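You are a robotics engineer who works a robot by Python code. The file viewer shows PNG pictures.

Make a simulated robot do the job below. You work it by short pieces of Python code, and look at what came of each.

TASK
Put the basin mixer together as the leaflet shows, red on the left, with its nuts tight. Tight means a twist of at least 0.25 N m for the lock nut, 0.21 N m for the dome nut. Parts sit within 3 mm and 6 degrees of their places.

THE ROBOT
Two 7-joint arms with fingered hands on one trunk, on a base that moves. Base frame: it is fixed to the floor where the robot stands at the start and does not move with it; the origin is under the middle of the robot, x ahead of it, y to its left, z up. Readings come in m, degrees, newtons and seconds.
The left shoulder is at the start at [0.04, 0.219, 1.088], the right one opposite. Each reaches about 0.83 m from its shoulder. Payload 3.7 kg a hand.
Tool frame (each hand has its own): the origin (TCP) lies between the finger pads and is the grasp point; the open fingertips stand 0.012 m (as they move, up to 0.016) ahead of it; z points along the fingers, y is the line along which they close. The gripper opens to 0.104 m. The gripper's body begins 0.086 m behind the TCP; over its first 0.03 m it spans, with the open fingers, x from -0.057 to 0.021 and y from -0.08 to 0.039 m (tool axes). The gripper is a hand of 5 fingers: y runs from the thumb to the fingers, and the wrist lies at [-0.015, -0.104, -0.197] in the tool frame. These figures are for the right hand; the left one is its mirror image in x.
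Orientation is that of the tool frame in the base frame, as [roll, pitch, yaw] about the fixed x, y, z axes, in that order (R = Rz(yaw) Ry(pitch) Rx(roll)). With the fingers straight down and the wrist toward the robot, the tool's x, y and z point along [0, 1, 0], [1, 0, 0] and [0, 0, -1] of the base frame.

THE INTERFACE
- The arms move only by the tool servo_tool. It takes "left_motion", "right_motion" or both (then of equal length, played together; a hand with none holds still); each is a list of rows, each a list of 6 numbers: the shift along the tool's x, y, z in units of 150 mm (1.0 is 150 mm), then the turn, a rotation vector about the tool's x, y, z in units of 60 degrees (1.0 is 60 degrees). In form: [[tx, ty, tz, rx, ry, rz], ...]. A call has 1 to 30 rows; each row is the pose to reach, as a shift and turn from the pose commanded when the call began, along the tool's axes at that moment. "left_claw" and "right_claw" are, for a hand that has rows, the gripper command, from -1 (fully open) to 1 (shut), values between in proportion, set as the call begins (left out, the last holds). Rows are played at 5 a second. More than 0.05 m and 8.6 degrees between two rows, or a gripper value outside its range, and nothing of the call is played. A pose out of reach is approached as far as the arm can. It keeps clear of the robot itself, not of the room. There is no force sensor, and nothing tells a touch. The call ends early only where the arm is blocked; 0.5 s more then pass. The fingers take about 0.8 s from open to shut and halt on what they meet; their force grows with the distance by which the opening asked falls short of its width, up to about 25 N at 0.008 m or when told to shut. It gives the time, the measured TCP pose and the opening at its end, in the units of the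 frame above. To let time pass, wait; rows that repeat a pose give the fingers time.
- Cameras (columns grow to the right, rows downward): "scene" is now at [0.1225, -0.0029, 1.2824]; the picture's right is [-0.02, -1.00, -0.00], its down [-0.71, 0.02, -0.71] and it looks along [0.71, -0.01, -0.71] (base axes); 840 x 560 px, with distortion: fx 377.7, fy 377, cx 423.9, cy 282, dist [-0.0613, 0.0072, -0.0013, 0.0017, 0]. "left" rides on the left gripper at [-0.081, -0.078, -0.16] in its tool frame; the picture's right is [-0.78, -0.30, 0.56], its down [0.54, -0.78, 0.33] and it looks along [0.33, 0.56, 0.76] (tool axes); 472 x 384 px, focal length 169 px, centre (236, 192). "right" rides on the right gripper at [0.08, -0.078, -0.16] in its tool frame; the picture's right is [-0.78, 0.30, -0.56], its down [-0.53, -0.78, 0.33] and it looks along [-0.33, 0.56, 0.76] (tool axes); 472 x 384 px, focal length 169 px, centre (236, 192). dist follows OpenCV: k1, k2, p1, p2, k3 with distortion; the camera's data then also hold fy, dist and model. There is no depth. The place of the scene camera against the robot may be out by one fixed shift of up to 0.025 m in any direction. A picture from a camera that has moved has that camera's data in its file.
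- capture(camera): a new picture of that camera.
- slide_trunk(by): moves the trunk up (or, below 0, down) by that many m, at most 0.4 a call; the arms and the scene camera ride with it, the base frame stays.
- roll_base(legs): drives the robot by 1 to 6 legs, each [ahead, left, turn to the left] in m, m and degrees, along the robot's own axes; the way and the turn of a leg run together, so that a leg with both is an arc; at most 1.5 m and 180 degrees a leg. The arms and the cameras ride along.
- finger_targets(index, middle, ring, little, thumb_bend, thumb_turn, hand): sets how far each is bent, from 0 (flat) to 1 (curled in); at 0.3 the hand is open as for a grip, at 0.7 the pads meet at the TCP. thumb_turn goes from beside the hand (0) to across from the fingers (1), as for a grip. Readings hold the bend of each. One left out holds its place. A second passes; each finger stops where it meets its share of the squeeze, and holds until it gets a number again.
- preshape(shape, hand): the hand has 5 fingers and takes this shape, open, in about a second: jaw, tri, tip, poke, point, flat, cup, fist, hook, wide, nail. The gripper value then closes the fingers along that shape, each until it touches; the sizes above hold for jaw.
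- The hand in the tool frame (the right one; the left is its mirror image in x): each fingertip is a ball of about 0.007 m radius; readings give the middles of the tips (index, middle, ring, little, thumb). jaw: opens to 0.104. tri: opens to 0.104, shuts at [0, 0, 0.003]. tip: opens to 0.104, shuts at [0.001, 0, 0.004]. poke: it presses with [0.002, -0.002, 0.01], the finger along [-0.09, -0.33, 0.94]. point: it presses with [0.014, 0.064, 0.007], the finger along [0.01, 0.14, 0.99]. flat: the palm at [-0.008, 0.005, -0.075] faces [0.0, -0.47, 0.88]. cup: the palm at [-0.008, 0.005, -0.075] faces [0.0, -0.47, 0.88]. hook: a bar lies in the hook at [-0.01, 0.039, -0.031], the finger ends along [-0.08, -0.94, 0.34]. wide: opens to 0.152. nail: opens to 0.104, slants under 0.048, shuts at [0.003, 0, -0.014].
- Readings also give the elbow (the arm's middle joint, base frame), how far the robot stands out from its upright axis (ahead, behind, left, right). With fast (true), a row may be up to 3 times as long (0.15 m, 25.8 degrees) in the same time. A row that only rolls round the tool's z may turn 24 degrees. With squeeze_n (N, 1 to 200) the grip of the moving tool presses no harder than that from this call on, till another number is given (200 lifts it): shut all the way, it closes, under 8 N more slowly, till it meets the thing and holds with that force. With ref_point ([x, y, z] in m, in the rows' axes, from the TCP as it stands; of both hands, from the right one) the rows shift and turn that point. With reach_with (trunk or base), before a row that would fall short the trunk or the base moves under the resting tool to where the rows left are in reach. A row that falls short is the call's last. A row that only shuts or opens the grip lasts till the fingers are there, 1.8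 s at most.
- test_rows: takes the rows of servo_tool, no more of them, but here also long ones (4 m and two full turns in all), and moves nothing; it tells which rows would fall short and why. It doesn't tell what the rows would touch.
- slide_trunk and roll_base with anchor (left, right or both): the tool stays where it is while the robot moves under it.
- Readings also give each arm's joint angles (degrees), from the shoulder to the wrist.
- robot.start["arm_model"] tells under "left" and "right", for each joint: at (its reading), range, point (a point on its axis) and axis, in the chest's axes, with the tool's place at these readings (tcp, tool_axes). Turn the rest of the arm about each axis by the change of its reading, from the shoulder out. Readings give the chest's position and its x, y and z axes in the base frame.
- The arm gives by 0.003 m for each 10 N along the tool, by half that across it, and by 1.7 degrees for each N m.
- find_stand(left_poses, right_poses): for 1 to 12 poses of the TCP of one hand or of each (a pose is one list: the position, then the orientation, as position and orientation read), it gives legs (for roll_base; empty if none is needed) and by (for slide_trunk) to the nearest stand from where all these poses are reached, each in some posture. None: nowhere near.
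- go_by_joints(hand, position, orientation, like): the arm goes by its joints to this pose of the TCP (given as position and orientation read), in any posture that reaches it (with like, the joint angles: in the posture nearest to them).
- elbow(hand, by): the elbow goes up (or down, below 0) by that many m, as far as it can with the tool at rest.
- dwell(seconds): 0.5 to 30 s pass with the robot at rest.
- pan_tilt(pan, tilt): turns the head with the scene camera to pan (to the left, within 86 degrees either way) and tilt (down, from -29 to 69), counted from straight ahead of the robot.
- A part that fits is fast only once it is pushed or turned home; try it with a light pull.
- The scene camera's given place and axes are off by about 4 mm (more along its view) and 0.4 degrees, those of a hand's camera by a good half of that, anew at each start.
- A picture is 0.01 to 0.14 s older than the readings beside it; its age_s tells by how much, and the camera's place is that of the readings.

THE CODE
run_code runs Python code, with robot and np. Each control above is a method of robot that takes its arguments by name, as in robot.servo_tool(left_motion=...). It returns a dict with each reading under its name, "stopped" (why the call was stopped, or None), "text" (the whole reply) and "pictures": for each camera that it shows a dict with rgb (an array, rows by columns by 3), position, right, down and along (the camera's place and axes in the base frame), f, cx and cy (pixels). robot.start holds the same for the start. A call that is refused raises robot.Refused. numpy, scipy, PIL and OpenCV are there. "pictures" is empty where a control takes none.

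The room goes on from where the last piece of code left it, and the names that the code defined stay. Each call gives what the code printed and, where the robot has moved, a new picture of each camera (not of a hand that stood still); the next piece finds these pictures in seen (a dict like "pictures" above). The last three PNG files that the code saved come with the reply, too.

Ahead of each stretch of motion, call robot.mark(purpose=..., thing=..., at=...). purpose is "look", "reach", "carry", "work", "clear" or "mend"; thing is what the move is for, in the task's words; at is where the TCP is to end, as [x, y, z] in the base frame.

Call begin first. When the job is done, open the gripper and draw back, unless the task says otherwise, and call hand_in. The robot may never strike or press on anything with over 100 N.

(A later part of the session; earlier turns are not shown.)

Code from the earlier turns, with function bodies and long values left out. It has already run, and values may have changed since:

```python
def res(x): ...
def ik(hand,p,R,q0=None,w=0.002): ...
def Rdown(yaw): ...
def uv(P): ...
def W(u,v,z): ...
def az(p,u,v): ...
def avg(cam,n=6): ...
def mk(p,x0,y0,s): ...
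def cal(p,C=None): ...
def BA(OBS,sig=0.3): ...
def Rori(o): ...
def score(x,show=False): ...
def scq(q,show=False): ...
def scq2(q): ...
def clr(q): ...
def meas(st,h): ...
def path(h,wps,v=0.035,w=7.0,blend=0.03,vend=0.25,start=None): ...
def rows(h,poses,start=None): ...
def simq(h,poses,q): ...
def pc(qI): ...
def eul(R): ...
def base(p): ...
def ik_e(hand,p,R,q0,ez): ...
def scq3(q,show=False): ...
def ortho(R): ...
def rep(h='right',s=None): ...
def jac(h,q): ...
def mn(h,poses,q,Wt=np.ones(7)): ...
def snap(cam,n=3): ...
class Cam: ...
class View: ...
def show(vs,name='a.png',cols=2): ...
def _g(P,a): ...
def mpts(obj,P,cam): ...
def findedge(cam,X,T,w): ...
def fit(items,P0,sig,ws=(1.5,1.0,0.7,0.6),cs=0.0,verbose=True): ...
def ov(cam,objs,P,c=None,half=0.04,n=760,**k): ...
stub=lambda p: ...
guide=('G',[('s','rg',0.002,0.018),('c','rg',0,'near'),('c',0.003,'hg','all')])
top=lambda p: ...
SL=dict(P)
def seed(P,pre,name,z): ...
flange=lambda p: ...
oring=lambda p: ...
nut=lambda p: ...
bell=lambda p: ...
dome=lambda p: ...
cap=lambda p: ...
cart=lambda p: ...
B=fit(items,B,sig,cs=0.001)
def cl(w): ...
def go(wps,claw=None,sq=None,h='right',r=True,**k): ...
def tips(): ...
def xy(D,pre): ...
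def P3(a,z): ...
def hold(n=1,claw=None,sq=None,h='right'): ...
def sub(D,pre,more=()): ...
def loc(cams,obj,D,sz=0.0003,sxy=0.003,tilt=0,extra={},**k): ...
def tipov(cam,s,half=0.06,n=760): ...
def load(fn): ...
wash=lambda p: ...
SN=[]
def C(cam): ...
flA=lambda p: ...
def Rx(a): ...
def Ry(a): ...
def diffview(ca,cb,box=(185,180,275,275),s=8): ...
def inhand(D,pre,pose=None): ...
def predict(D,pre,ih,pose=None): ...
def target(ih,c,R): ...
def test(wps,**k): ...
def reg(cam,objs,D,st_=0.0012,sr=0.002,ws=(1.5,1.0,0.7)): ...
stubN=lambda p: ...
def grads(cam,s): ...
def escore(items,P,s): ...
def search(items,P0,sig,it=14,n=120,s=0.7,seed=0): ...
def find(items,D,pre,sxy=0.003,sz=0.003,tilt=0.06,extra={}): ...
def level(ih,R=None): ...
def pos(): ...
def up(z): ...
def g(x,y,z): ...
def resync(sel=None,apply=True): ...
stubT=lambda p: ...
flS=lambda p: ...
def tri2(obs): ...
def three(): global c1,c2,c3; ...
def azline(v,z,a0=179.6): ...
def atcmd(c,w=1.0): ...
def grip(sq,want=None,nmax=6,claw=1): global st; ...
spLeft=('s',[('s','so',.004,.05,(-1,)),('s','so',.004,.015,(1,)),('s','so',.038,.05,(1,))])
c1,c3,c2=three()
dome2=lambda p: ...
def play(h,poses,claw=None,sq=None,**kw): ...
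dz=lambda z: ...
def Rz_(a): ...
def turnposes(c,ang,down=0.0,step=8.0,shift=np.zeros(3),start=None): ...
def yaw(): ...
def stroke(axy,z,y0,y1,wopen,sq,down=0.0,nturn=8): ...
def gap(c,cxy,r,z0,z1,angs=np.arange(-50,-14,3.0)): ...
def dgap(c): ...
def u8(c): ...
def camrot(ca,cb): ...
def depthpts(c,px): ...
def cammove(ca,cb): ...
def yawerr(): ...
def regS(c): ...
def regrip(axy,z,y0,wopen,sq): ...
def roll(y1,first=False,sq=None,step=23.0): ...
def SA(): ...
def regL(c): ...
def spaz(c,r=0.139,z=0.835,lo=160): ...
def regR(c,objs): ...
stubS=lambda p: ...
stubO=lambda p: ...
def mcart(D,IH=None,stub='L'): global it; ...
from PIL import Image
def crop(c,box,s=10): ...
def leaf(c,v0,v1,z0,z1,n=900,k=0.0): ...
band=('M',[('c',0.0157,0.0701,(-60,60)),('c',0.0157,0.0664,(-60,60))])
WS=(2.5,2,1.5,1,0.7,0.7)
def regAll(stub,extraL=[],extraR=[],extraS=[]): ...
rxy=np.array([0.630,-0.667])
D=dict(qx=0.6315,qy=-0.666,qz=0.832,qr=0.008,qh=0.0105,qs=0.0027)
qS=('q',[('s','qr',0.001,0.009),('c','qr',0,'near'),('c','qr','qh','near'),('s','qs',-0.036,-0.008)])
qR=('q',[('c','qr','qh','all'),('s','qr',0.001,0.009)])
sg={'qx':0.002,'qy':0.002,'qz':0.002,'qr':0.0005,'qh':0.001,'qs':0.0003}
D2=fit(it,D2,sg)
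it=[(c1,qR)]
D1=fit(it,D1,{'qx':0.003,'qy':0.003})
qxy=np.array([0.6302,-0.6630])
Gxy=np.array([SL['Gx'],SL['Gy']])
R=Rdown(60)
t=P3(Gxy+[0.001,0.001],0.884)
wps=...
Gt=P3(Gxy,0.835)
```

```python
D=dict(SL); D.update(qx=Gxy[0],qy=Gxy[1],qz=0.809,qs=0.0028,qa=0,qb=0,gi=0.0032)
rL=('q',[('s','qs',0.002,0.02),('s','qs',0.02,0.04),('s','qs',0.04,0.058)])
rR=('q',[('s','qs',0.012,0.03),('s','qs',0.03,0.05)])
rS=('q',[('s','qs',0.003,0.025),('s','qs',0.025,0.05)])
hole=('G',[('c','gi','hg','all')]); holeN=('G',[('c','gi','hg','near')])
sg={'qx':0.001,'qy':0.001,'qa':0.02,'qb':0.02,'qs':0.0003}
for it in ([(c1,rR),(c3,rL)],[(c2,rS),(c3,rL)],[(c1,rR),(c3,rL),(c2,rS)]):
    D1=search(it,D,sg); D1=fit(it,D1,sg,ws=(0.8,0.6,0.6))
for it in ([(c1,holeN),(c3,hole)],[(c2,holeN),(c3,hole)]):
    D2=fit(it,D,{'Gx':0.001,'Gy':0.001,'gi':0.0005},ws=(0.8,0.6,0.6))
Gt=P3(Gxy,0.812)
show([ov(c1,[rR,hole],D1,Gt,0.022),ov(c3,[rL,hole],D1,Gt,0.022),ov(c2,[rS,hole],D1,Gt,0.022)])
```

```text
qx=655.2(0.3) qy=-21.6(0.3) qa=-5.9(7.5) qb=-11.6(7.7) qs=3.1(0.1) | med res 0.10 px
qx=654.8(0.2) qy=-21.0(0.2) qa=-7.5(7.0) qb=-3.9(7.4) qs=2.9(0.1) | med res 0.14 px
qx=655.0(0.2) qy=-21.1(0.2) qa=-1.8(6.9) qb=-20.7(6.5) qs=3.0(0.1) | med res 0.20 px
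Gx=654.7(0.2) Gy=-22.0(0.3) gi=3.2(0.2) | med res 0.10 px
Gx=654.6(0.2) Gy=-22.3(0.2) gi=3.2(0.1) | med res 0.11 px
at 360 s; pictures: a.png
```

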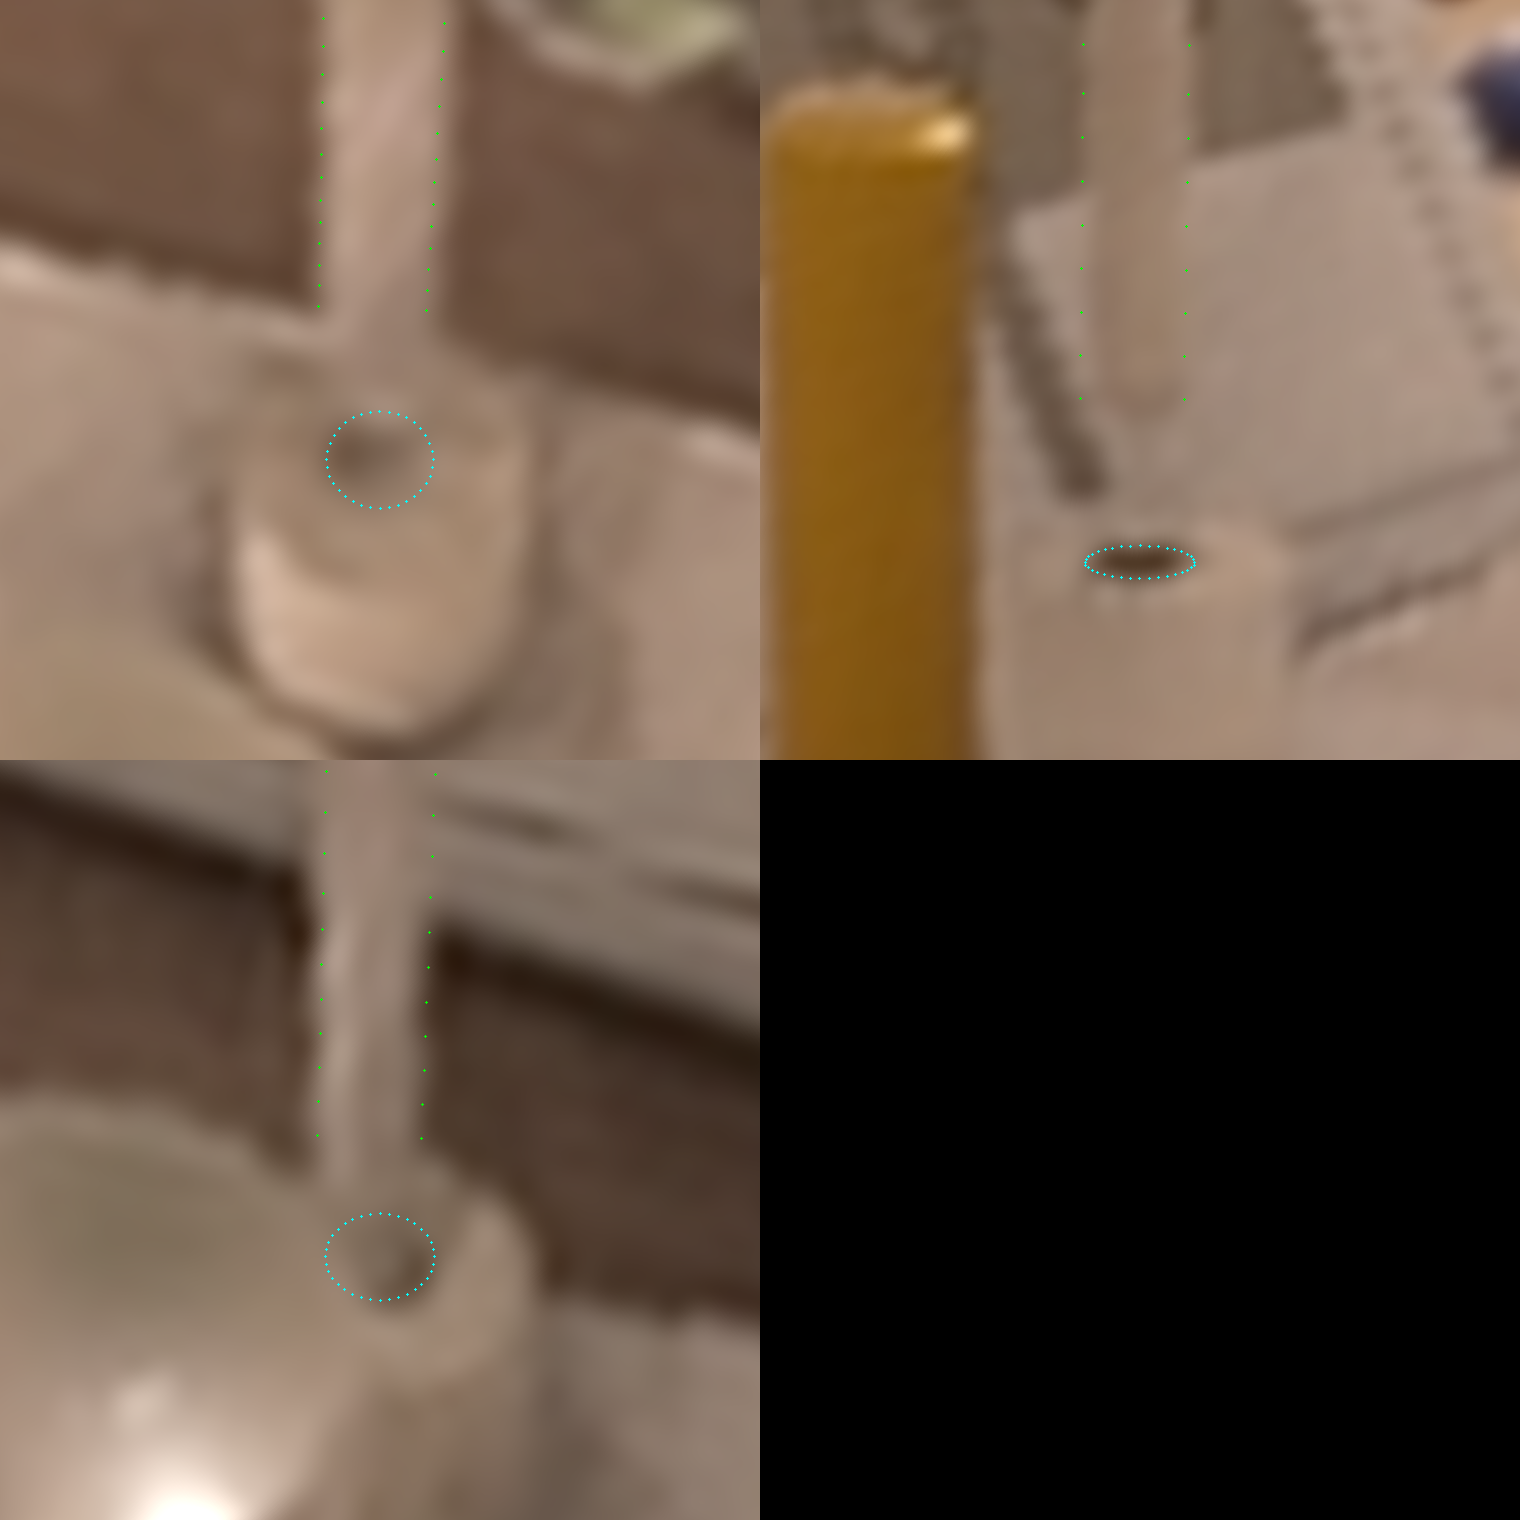

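```python
go([(pos()+np.array([0.0,-0.0007,-0.0075]),None,0.003)])
def regG():
    three()
    regR(c1,[flS('L'),flS('M'),flS('R'),stubO('R'),stubO('L'),guide])
    reg(c2,[flS('L'),flS('R'),flS('M'),stubO('L'),stubO('R')],SL,ws=WS)
    reg(c3,[flS('L'),stubO('L'),spLeft,flS('M'),band,guide],SL,ws=WS)
regG(); D.update(qz=0.8025,qy=Gxy[1])
rR=('q',[('s','qs',0.018,0.03),('s','qs',0.03,0.05)]); rS=('q',[('s','qs',0.01,0.03),('s','qs',0.03,0.05)])
for it in ([(c1,rR),(c3,rL)],[(c2,rS),(c3,rL)]):
    D1=search(it,D,sg); D1=fit(it,D1,sg,ws=(0.8,0.6,0.6))
Gt=P3(Gxy,0.808)
show([ov(c1,[hole],D1,Gt,0.02),ov(c3,[hole],D1,Gt,0.02),ov(c2,[hole],D1,Gt,0.02)])
```

```text
right t 361.0 at [ 0.6565 -0.0209  0.8776] err mm [0.6 0.6 1.1] rot [-0.24 -0.21 -0.  ] w 0.0077 elb [ 0.551 -0.405  1.035] q [79, 12, -80, 95, -114, 64, -157]
reg right [-1.2 -1.5  0.1 -1.2  0.6 -1.4] med 0.30 n 200/223
reg scene [-1.5 -0.7  1.1  0.   1.  -0.7] med 0.30 n 138/155
reg left [ 0.2 -2.3 -0.4  0.2 -0.2 -1.7] med 0.20 n 203/216
qx=654.2(0.3) qy=-23.3(0.3) qa=12.2(8.5) qb=-6.0(8.3) qs=3.1(0.1) | med res 0.11 px
qx=654.5(0.3) qy=-23.1(0.3) qa=-2.2(8.2) qb=-0.4(8.9) qs=2.8(0.1) | med res 0.18 px
at 361 s; pictures: scene, right, a.png
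```

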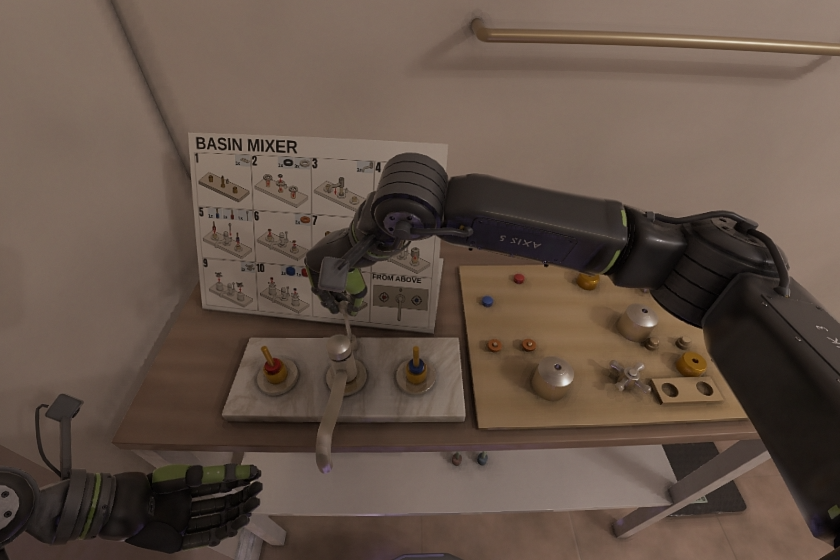

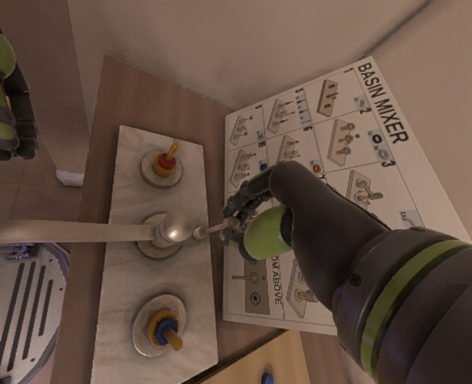

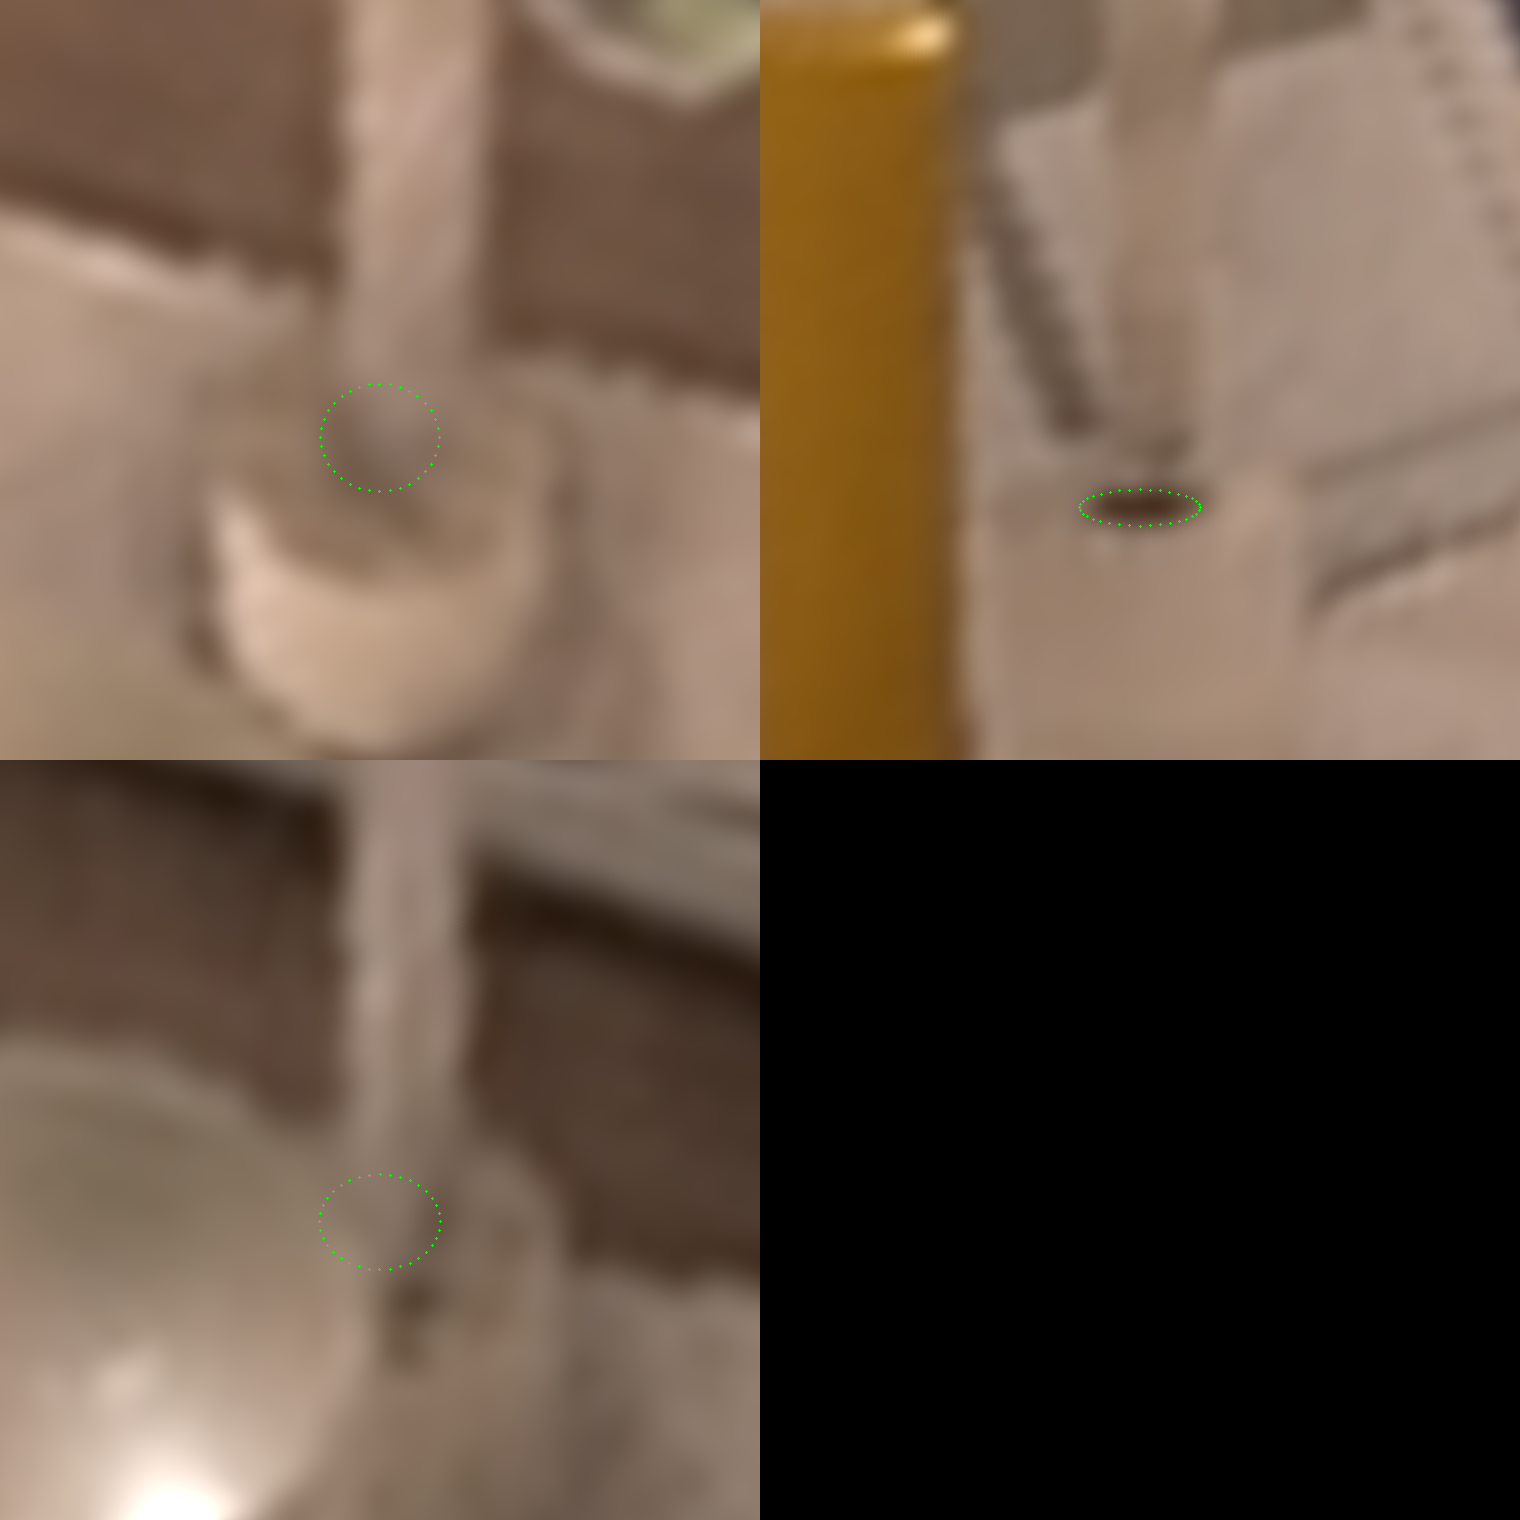

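```python
go([(pos()+np.array([0.0004,0.001,-0.0005]),None,0.003)])
regG()
for it in ([(c1,rR),(c3,rL)],[(c2,rS),(c3,rL)]):
    D1=search(it,D,sg); D1=fit(it,D1,sg,ws=(0.8,0.6,0.6))
show([ov(c1,[hole],D1,Gt,0.02),ov(c3,[hole],D1,Gt,0.02),ov(c2,[hole],D1,Gt,0.02)])
```

```text
right t 361.4 at [ 0.6549 -0.0199  0.8762] err mm [-1.4  0.5  0.2] rot [-0.24 -0.21 -0.  ] w 0.0077 elb [ 0.553 -0.404  1.036] q [79, 12, -80, 95, -114, 64, -157]
reg right [-2.  -1.6  0.4 -1.6  1.2 -1.2] med 0.27 n 194/223
reg scene [-1.6 -0.8  1.4 -0.1  1.  -0.5] med 0.29 n 139/155
reg left [ 0.4 -2.2 -0.4  0.5 -0.1 -2.2] med 0.20 n 203/216
qx=653.9(0.3) qy=-22.6(0.3) qa=3.6(8.4) qb=-4.4(8.5) qs=3.1(0.1) | med res 0.10 px
qx=654.0(0.3) qy=-22.3(0.3) qa=-4.3(7.9) qb=-0.9(8.7) qs=2.9(0.1) | med res 0.12 px
at 361 s; pictures: scene, a.png
```

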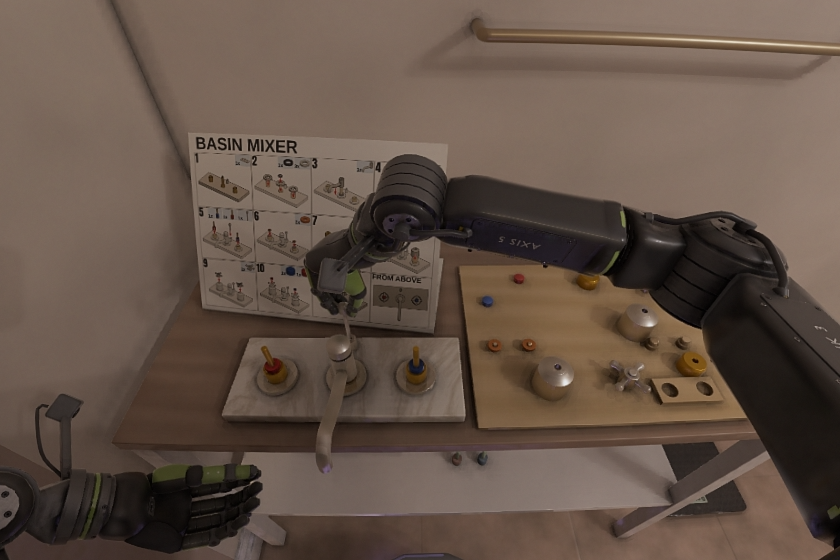

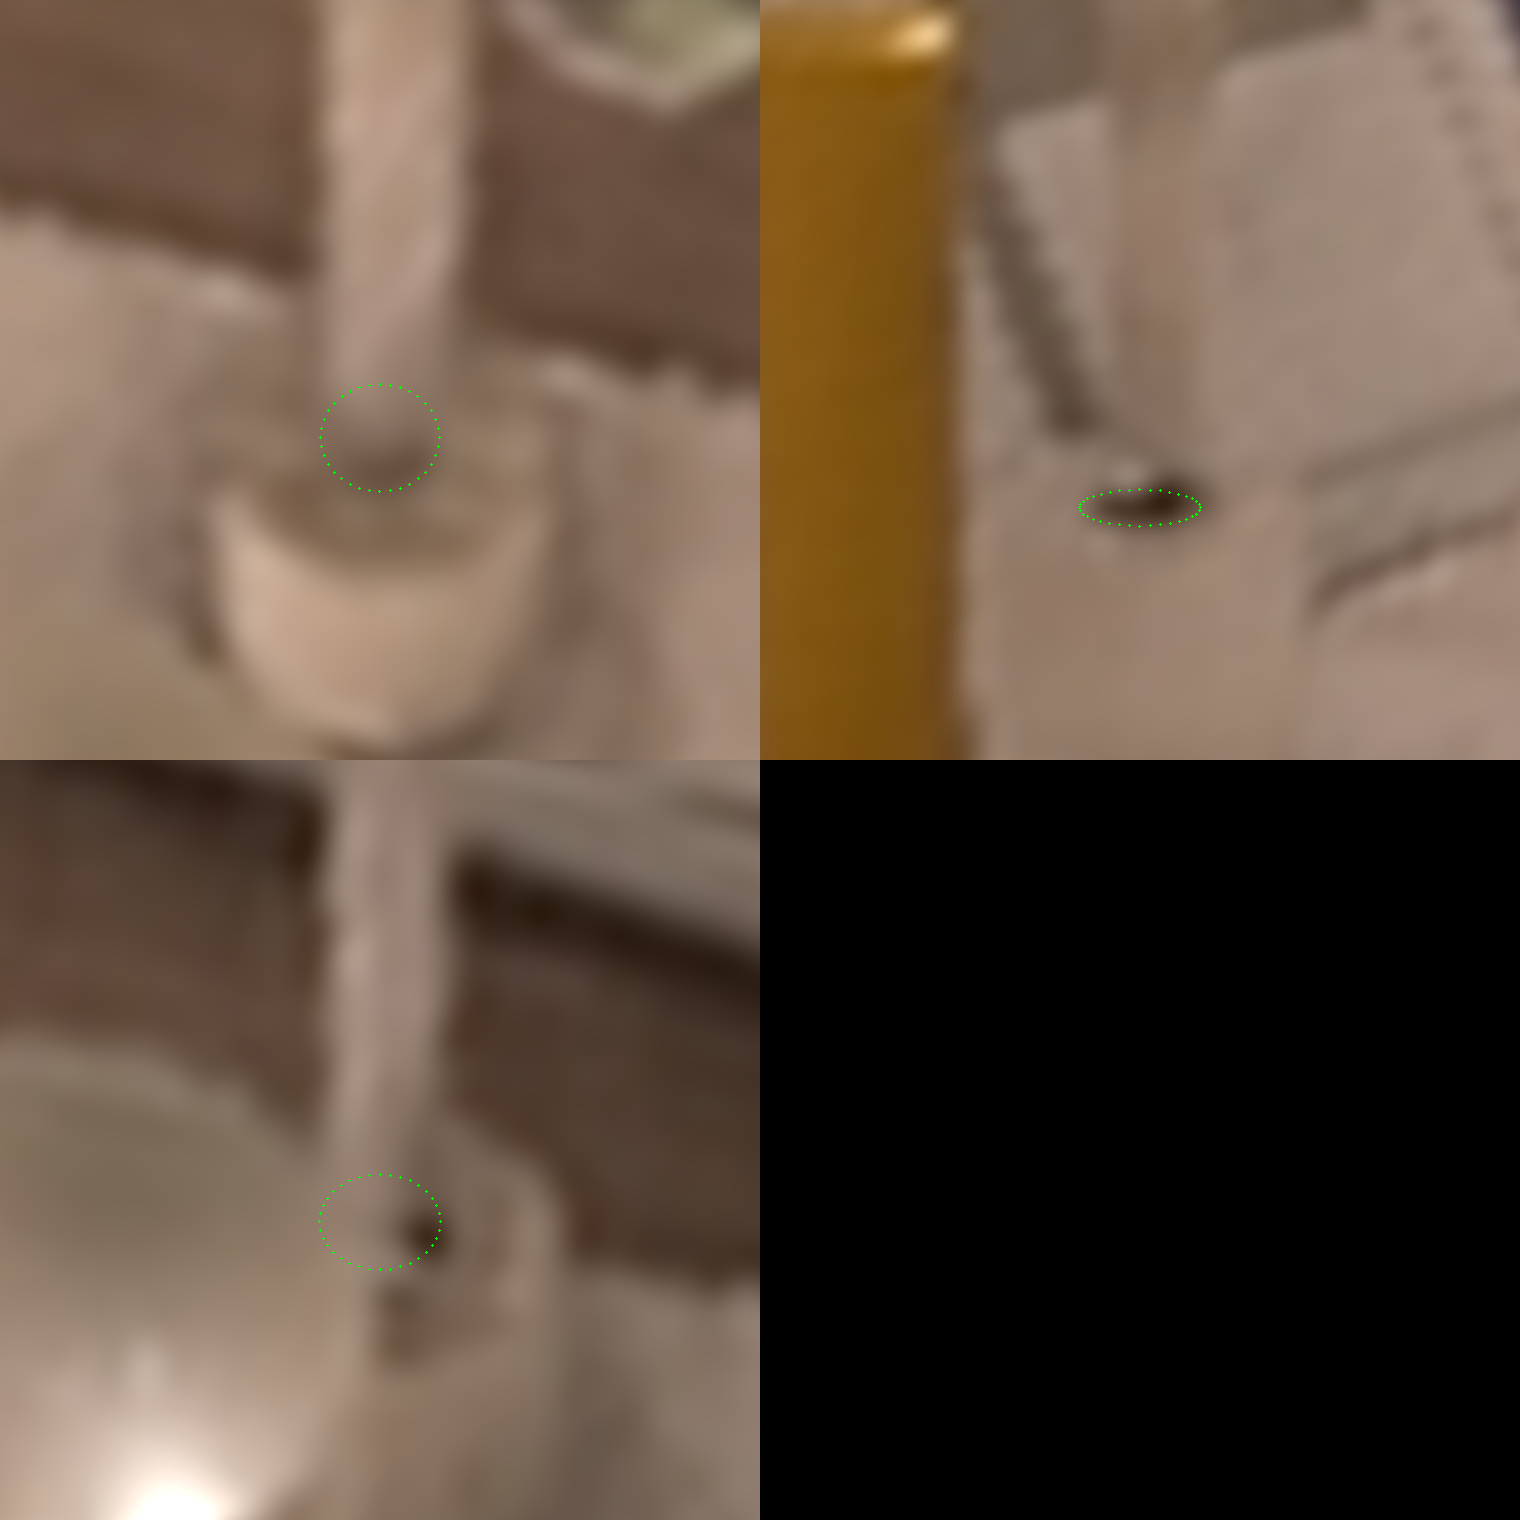

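```python
p0=pos()+np.array([0.0008,0.0003,0]); b1_=c1
go([(p0,None,0.002),(p0+dz(-0.006),None,0.002)],blend=0.0003)
three()
show([View(c1,P3(Gxy,0.835),0.05),View(c3,P3(Gxy,0.835),0.055)])
diffview(b1_,c1)
```

```text
right t 362.8 at [ 0.6556 -0.0193  0.8714] err mm [-1.5  0.9  1.4] rot [-0.24 -0.21 -0.  ] w 0.0077 elb [ 0.552 -0.401  1.033] q [79, 12, -80, 95, -114, 63, -157]
Traceback (most recent call last):
  File "code164", line 6, in <module>
    diffview(b1_,c1)
    ~~~~~~~~^^^^^^^^
  File "code45", line 3, in diffview
    return [crop(c.p,box,s,None,1.6) for c in (ca,cb)]
            ~~~~^^^^^^^^^^^^^^^^^^^^
TypeError: crop() takes from 2 to 3 positional arguments but 5 were given
at 363 s; pictures: scene, right, a.png
```

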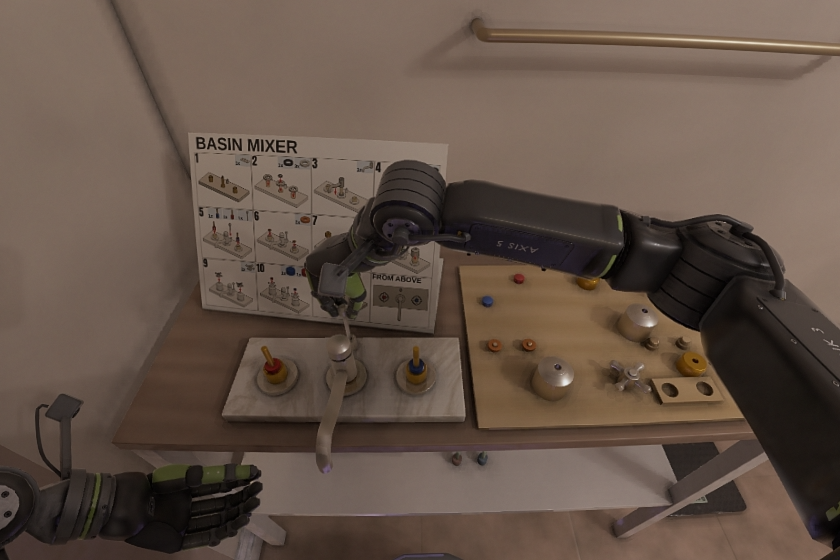

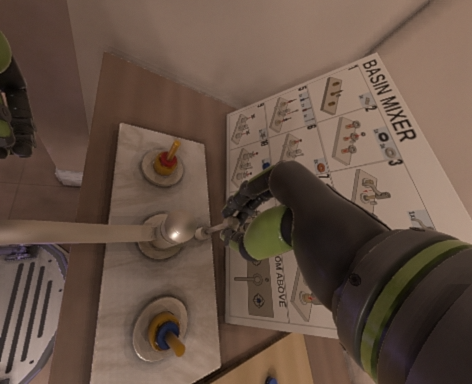

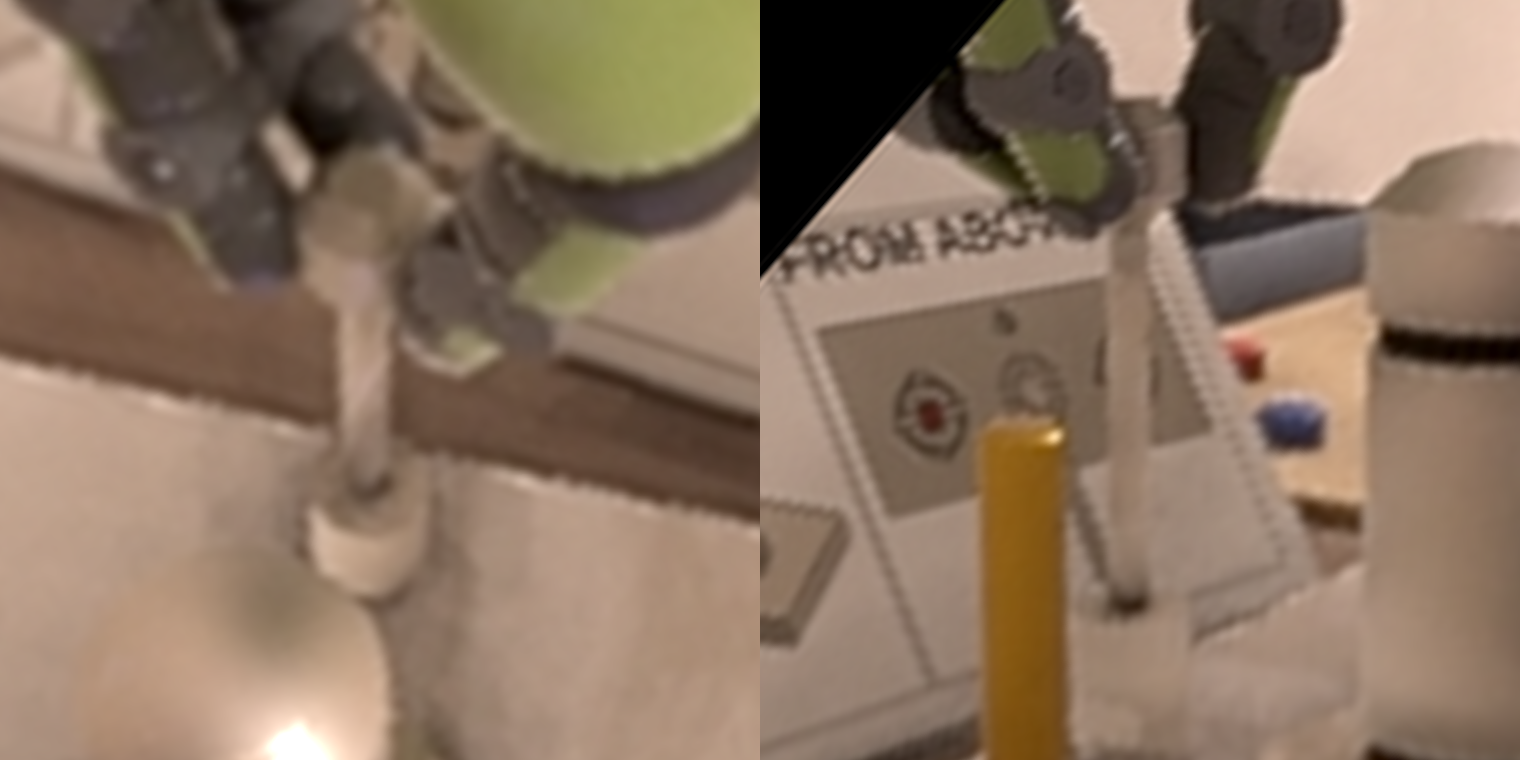

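```python
def dv(ca,cb,box=(185,180,275,275),s=8,name='a.png'):
    a,b=crop(ca,box,s),crop(cb,box,s); im=Image.new('RGB',(a.width*2,a.height)); im.paste(a,(0,0)); im.paste(b,(a.width,0)); im.save(name)
dv(b1_,c1)
reg(c3,[flS('L'),stubO('L'),spLeft,flS('M'),band,guide],SL,ws=WS)
show([View(SN[-5],P3(Gxy,0.835),0.045),View(c3,P3(Gxy,0.835),0.045)],name='b.png')
```

```text
reg left [ 0.5 -2.2 -0.4  0.5  0.2 -2.5] med 0.21 n 202/216
at 363 s; pictures: a.png, b.png
```

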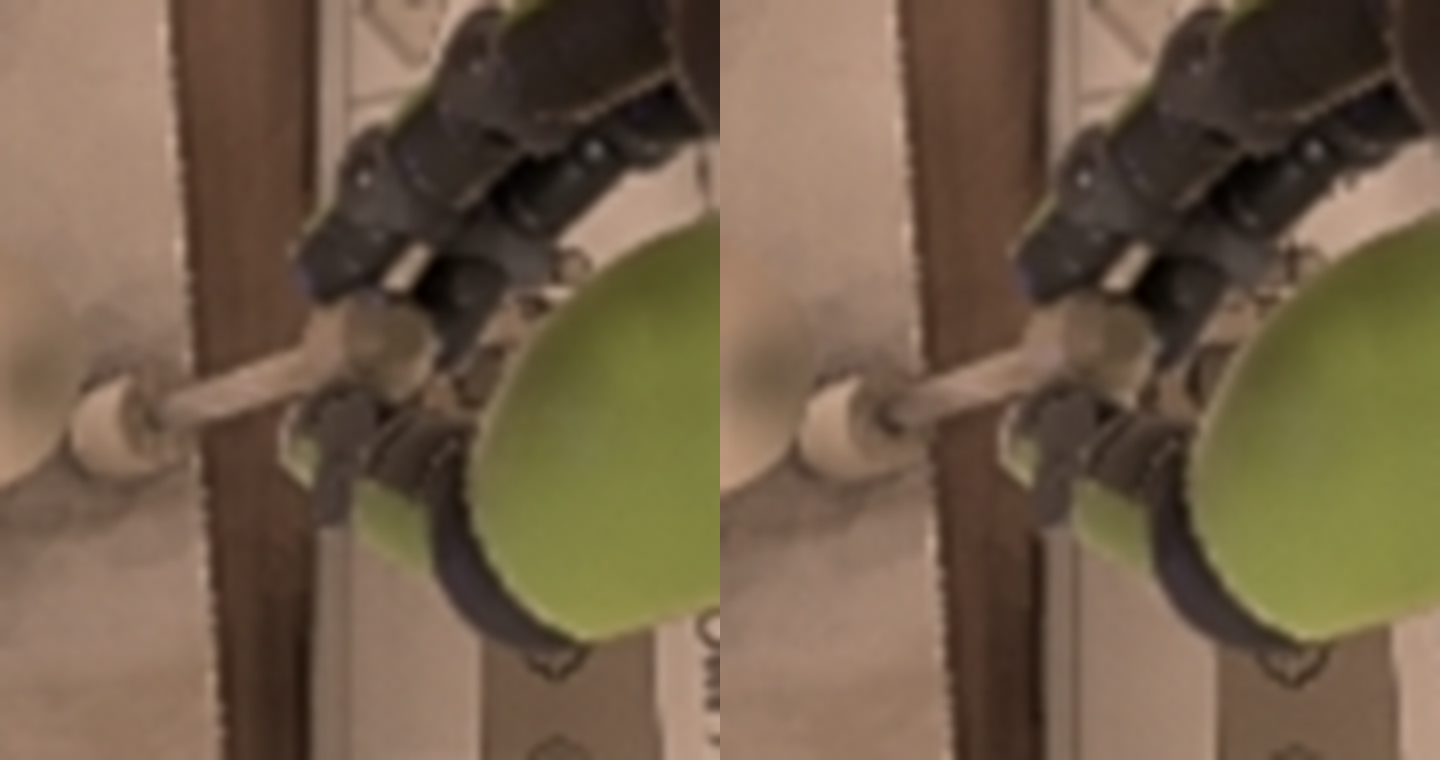

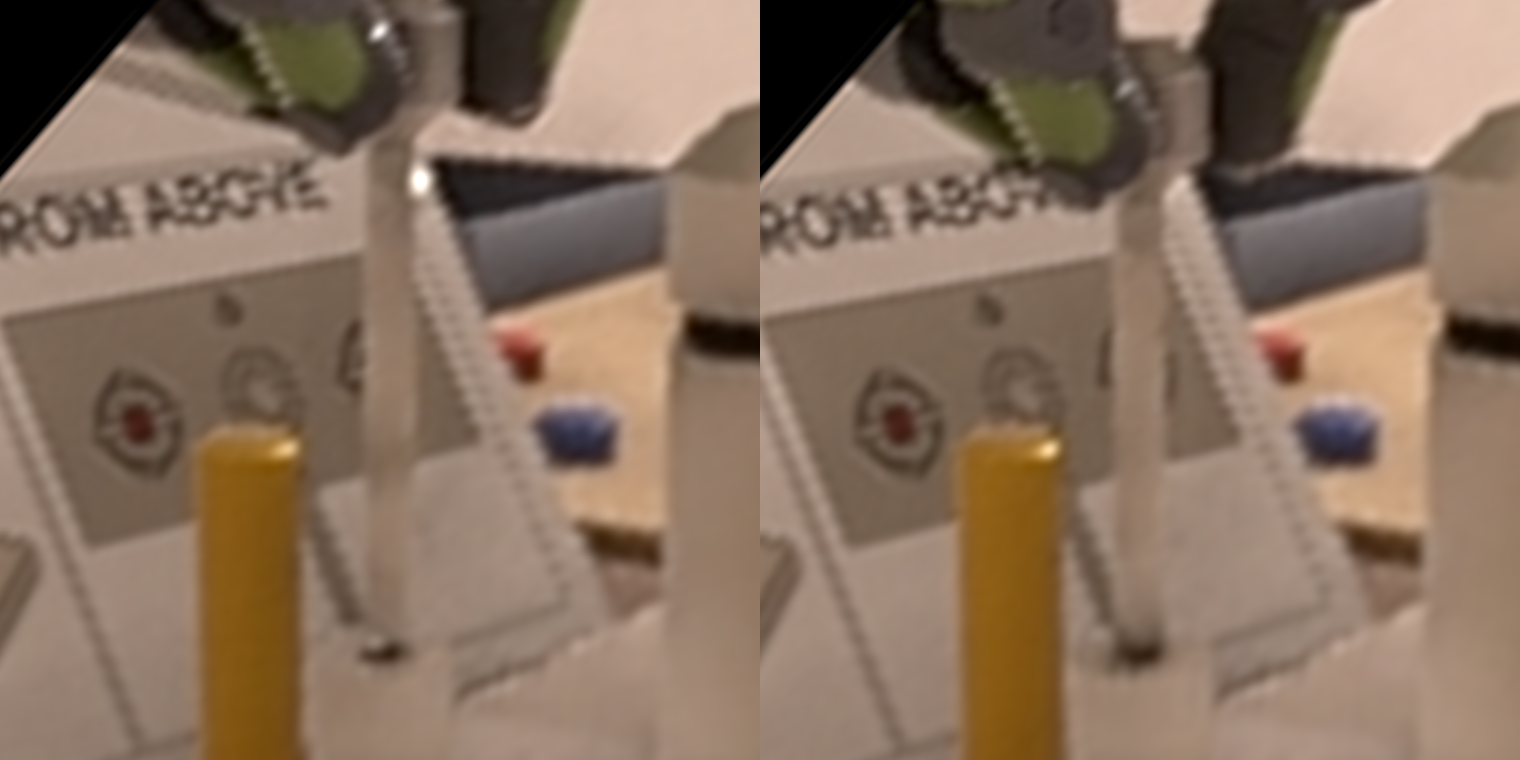

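```python
go([(pos()+dz(-0.012),None,0.003)])
b3=C('left')
robot.mark(purpose='clear',thing='pop-up rod',at=base(pos()+dz(0.045)))
hold(1,claw=cl(0.03))
three()
for c in (b3,c3): reg(c,[flS('L'),stubO('L'),spLeft,flS('M'),band,guide],SL,ws=WS)
show([View(b3,P3(Gxy,0.83),0.045),View(c3,P3(Gxy,0.83),0.045),View(c1,P3(Gxy,0.83),0.045),View(c2,P3(Gxy,0.83),0.045)])
```

```text
right t 364.4 at [ 0.657  -0.0198  0.8584] err mm [-0.   0.4  0.4] rot [-0.24 -0.21 -0.  ] w 0.0077 elb [ 0.55  -0.401  1.027] q [78, 12, -81, 95, -116, 62, -157]
right t 365.8 at [ 0.657  -0.0199  0.8586] err mm [-0.1  0.3  0.6] rot [-0.15 -0.26 -0.  ] w 0.0292 elb [ 0.549 -0.402  1.027] q [78, 12, -81, 95, -116, 62, -157]
reg left [ 0.4 -2.3 -0.2  1.   0.2 -2.3] med 0.20 n 207/216
reg left [ 0.4 -2.2 -0.3  0.7  0.3 -2.3] med 0.20 n 204/216
at 366 s; pictures: scene, right, a.png
```

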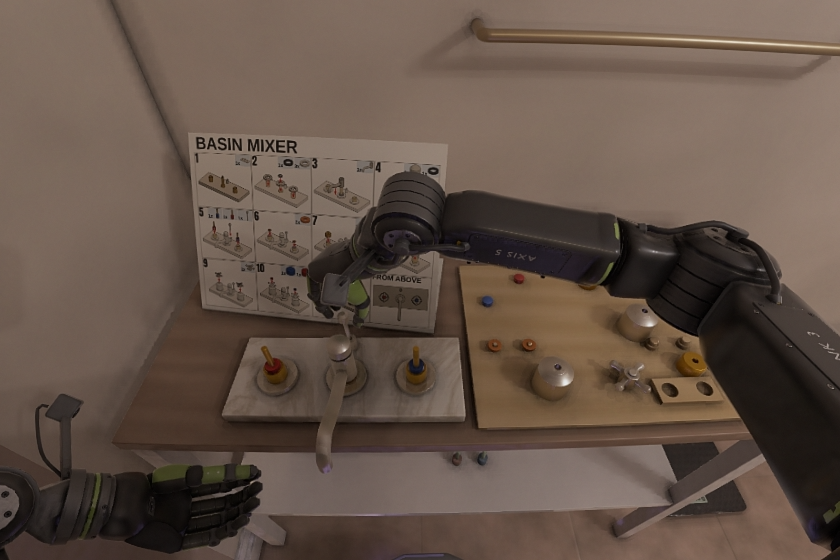

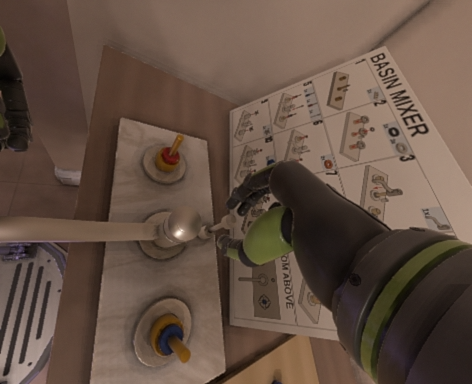

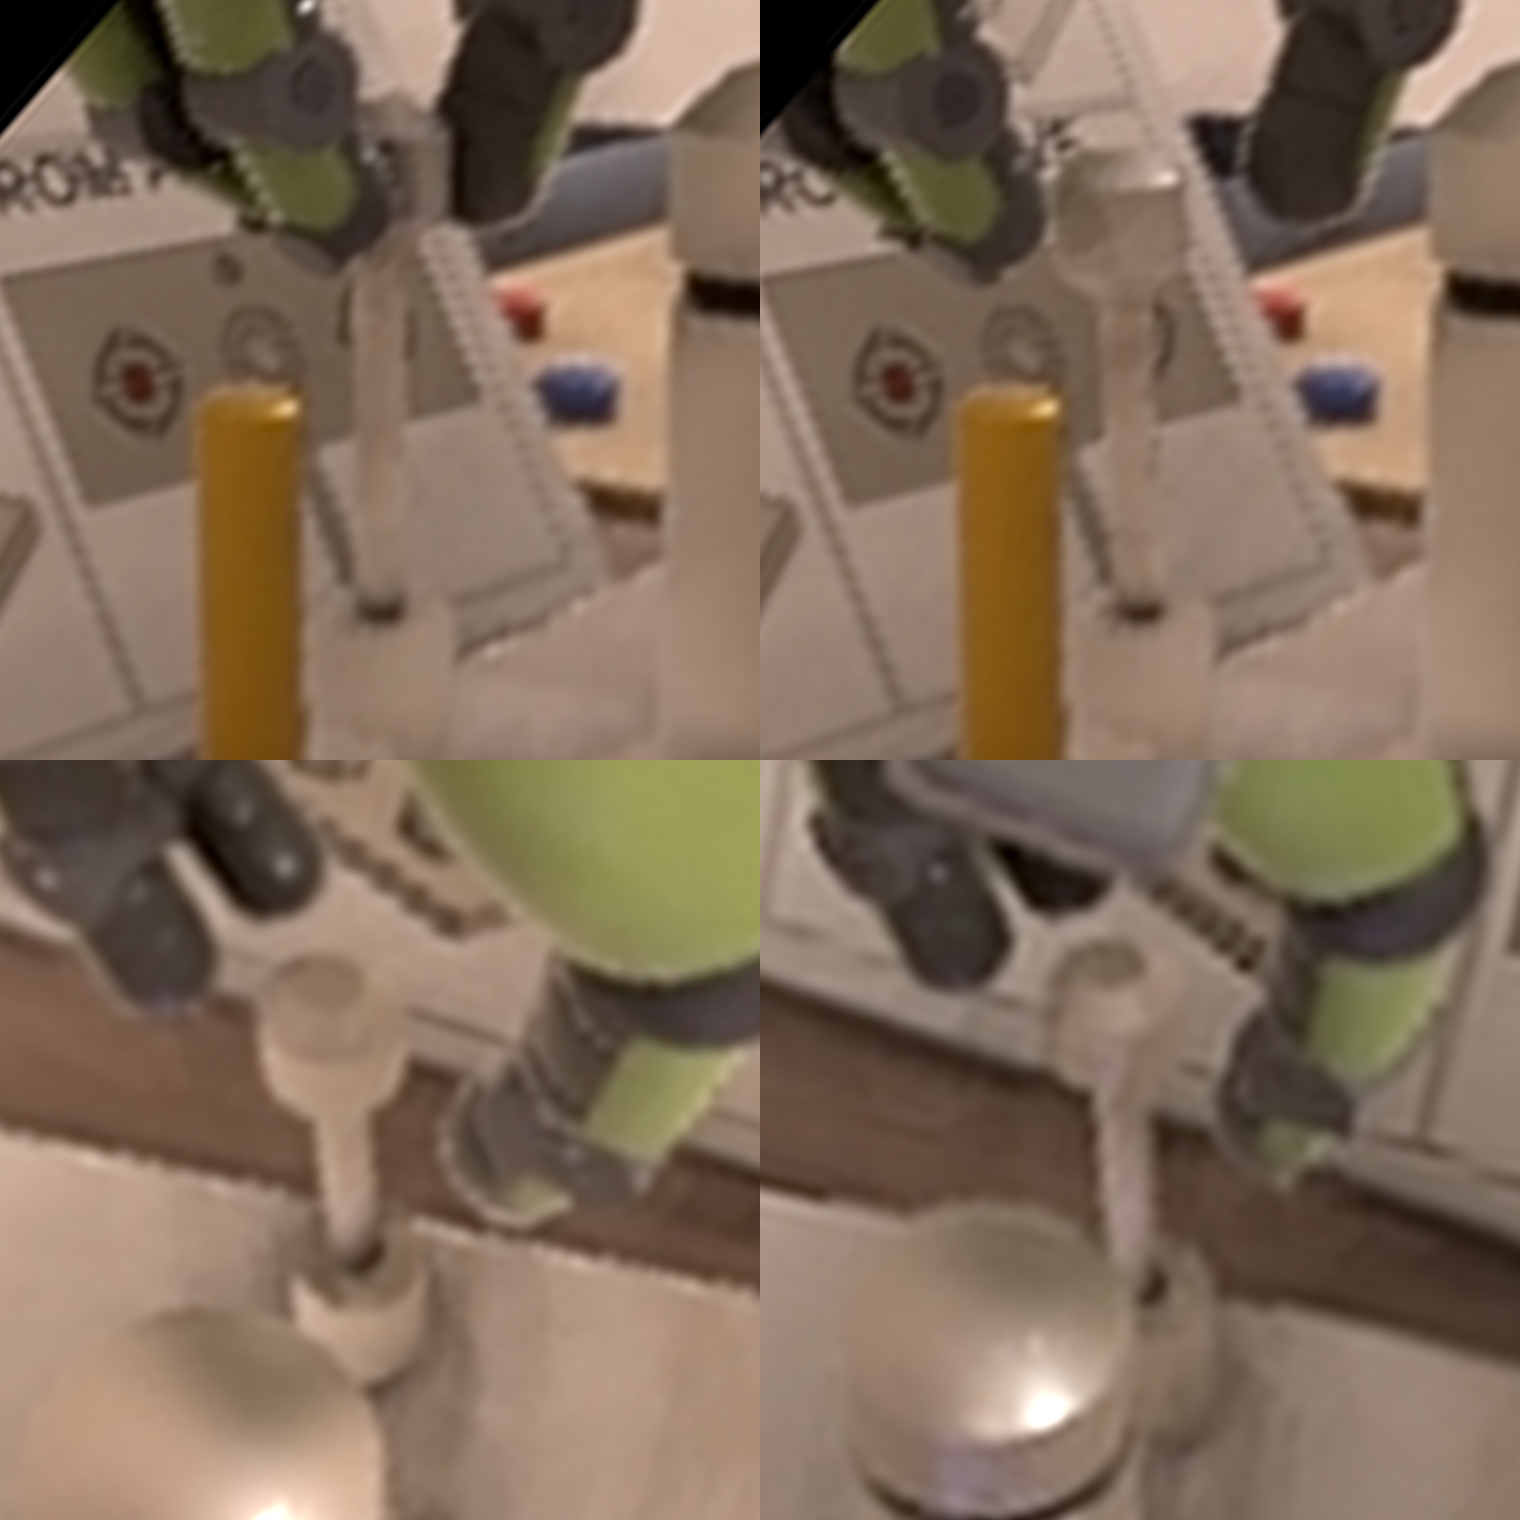

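```python
wxy=xy(B,'w1')+[0.001,0.001]; R=Rdown(35)
robot.mark(purpose='reach',thing='washer',at=base(P3(wxy,0.7815)))
go([(P3(pos()[:2],0.89),None,0.02),(np.array([0.657,-0.15,0.895]),Rdown(45),0.04),(P3(wxy+[0,0.01],0.86),R,0.04),(P3(wxy,0.815),R,0.03)],claw=cl(0.036))
three(); atcmd(c1)
D=dict(B); D.update(wr=0.0104,wh=0.0142)
wT=lambda p:(p,[('c','wr','wh','far'),('c','wr','wh-.003','near'),('c',0.0042,'wh','near')])
it=[(c1,wT('w1'))]
D=search(it,D,{'w1x':0.002,'w1y':0.002}); D=fit(it,D,{'w1x':0.003,'w1y':0.003,'wr':0.001})
show([ov(c1,[wT('w1')],D,P3(wxy,0.777),0.025),View(c2,P3(xy(B,'w2'),0.777),0.025),View(SN[111],P3(wxy,0.777),0.025),View(c3,P3(xy(B,'w2'),0.777),0.025)])
```

```text
right t 369.0 at [ 0.6556 -0.246   0.8162] err mm [-1.5  0.1  1.2] rot [-0.02 -0.14  0.  ] w 0.0364 elb [ 0.448 -0.584  1.014] q [69, 50, -80, 119, -127, 60, -142]
w1x=659.7(0.2) w1y=-246.8(0.2) wr=10.9(0.2) | med res 0.20 px
at 369 s; pictures: scene, right, a.png
```

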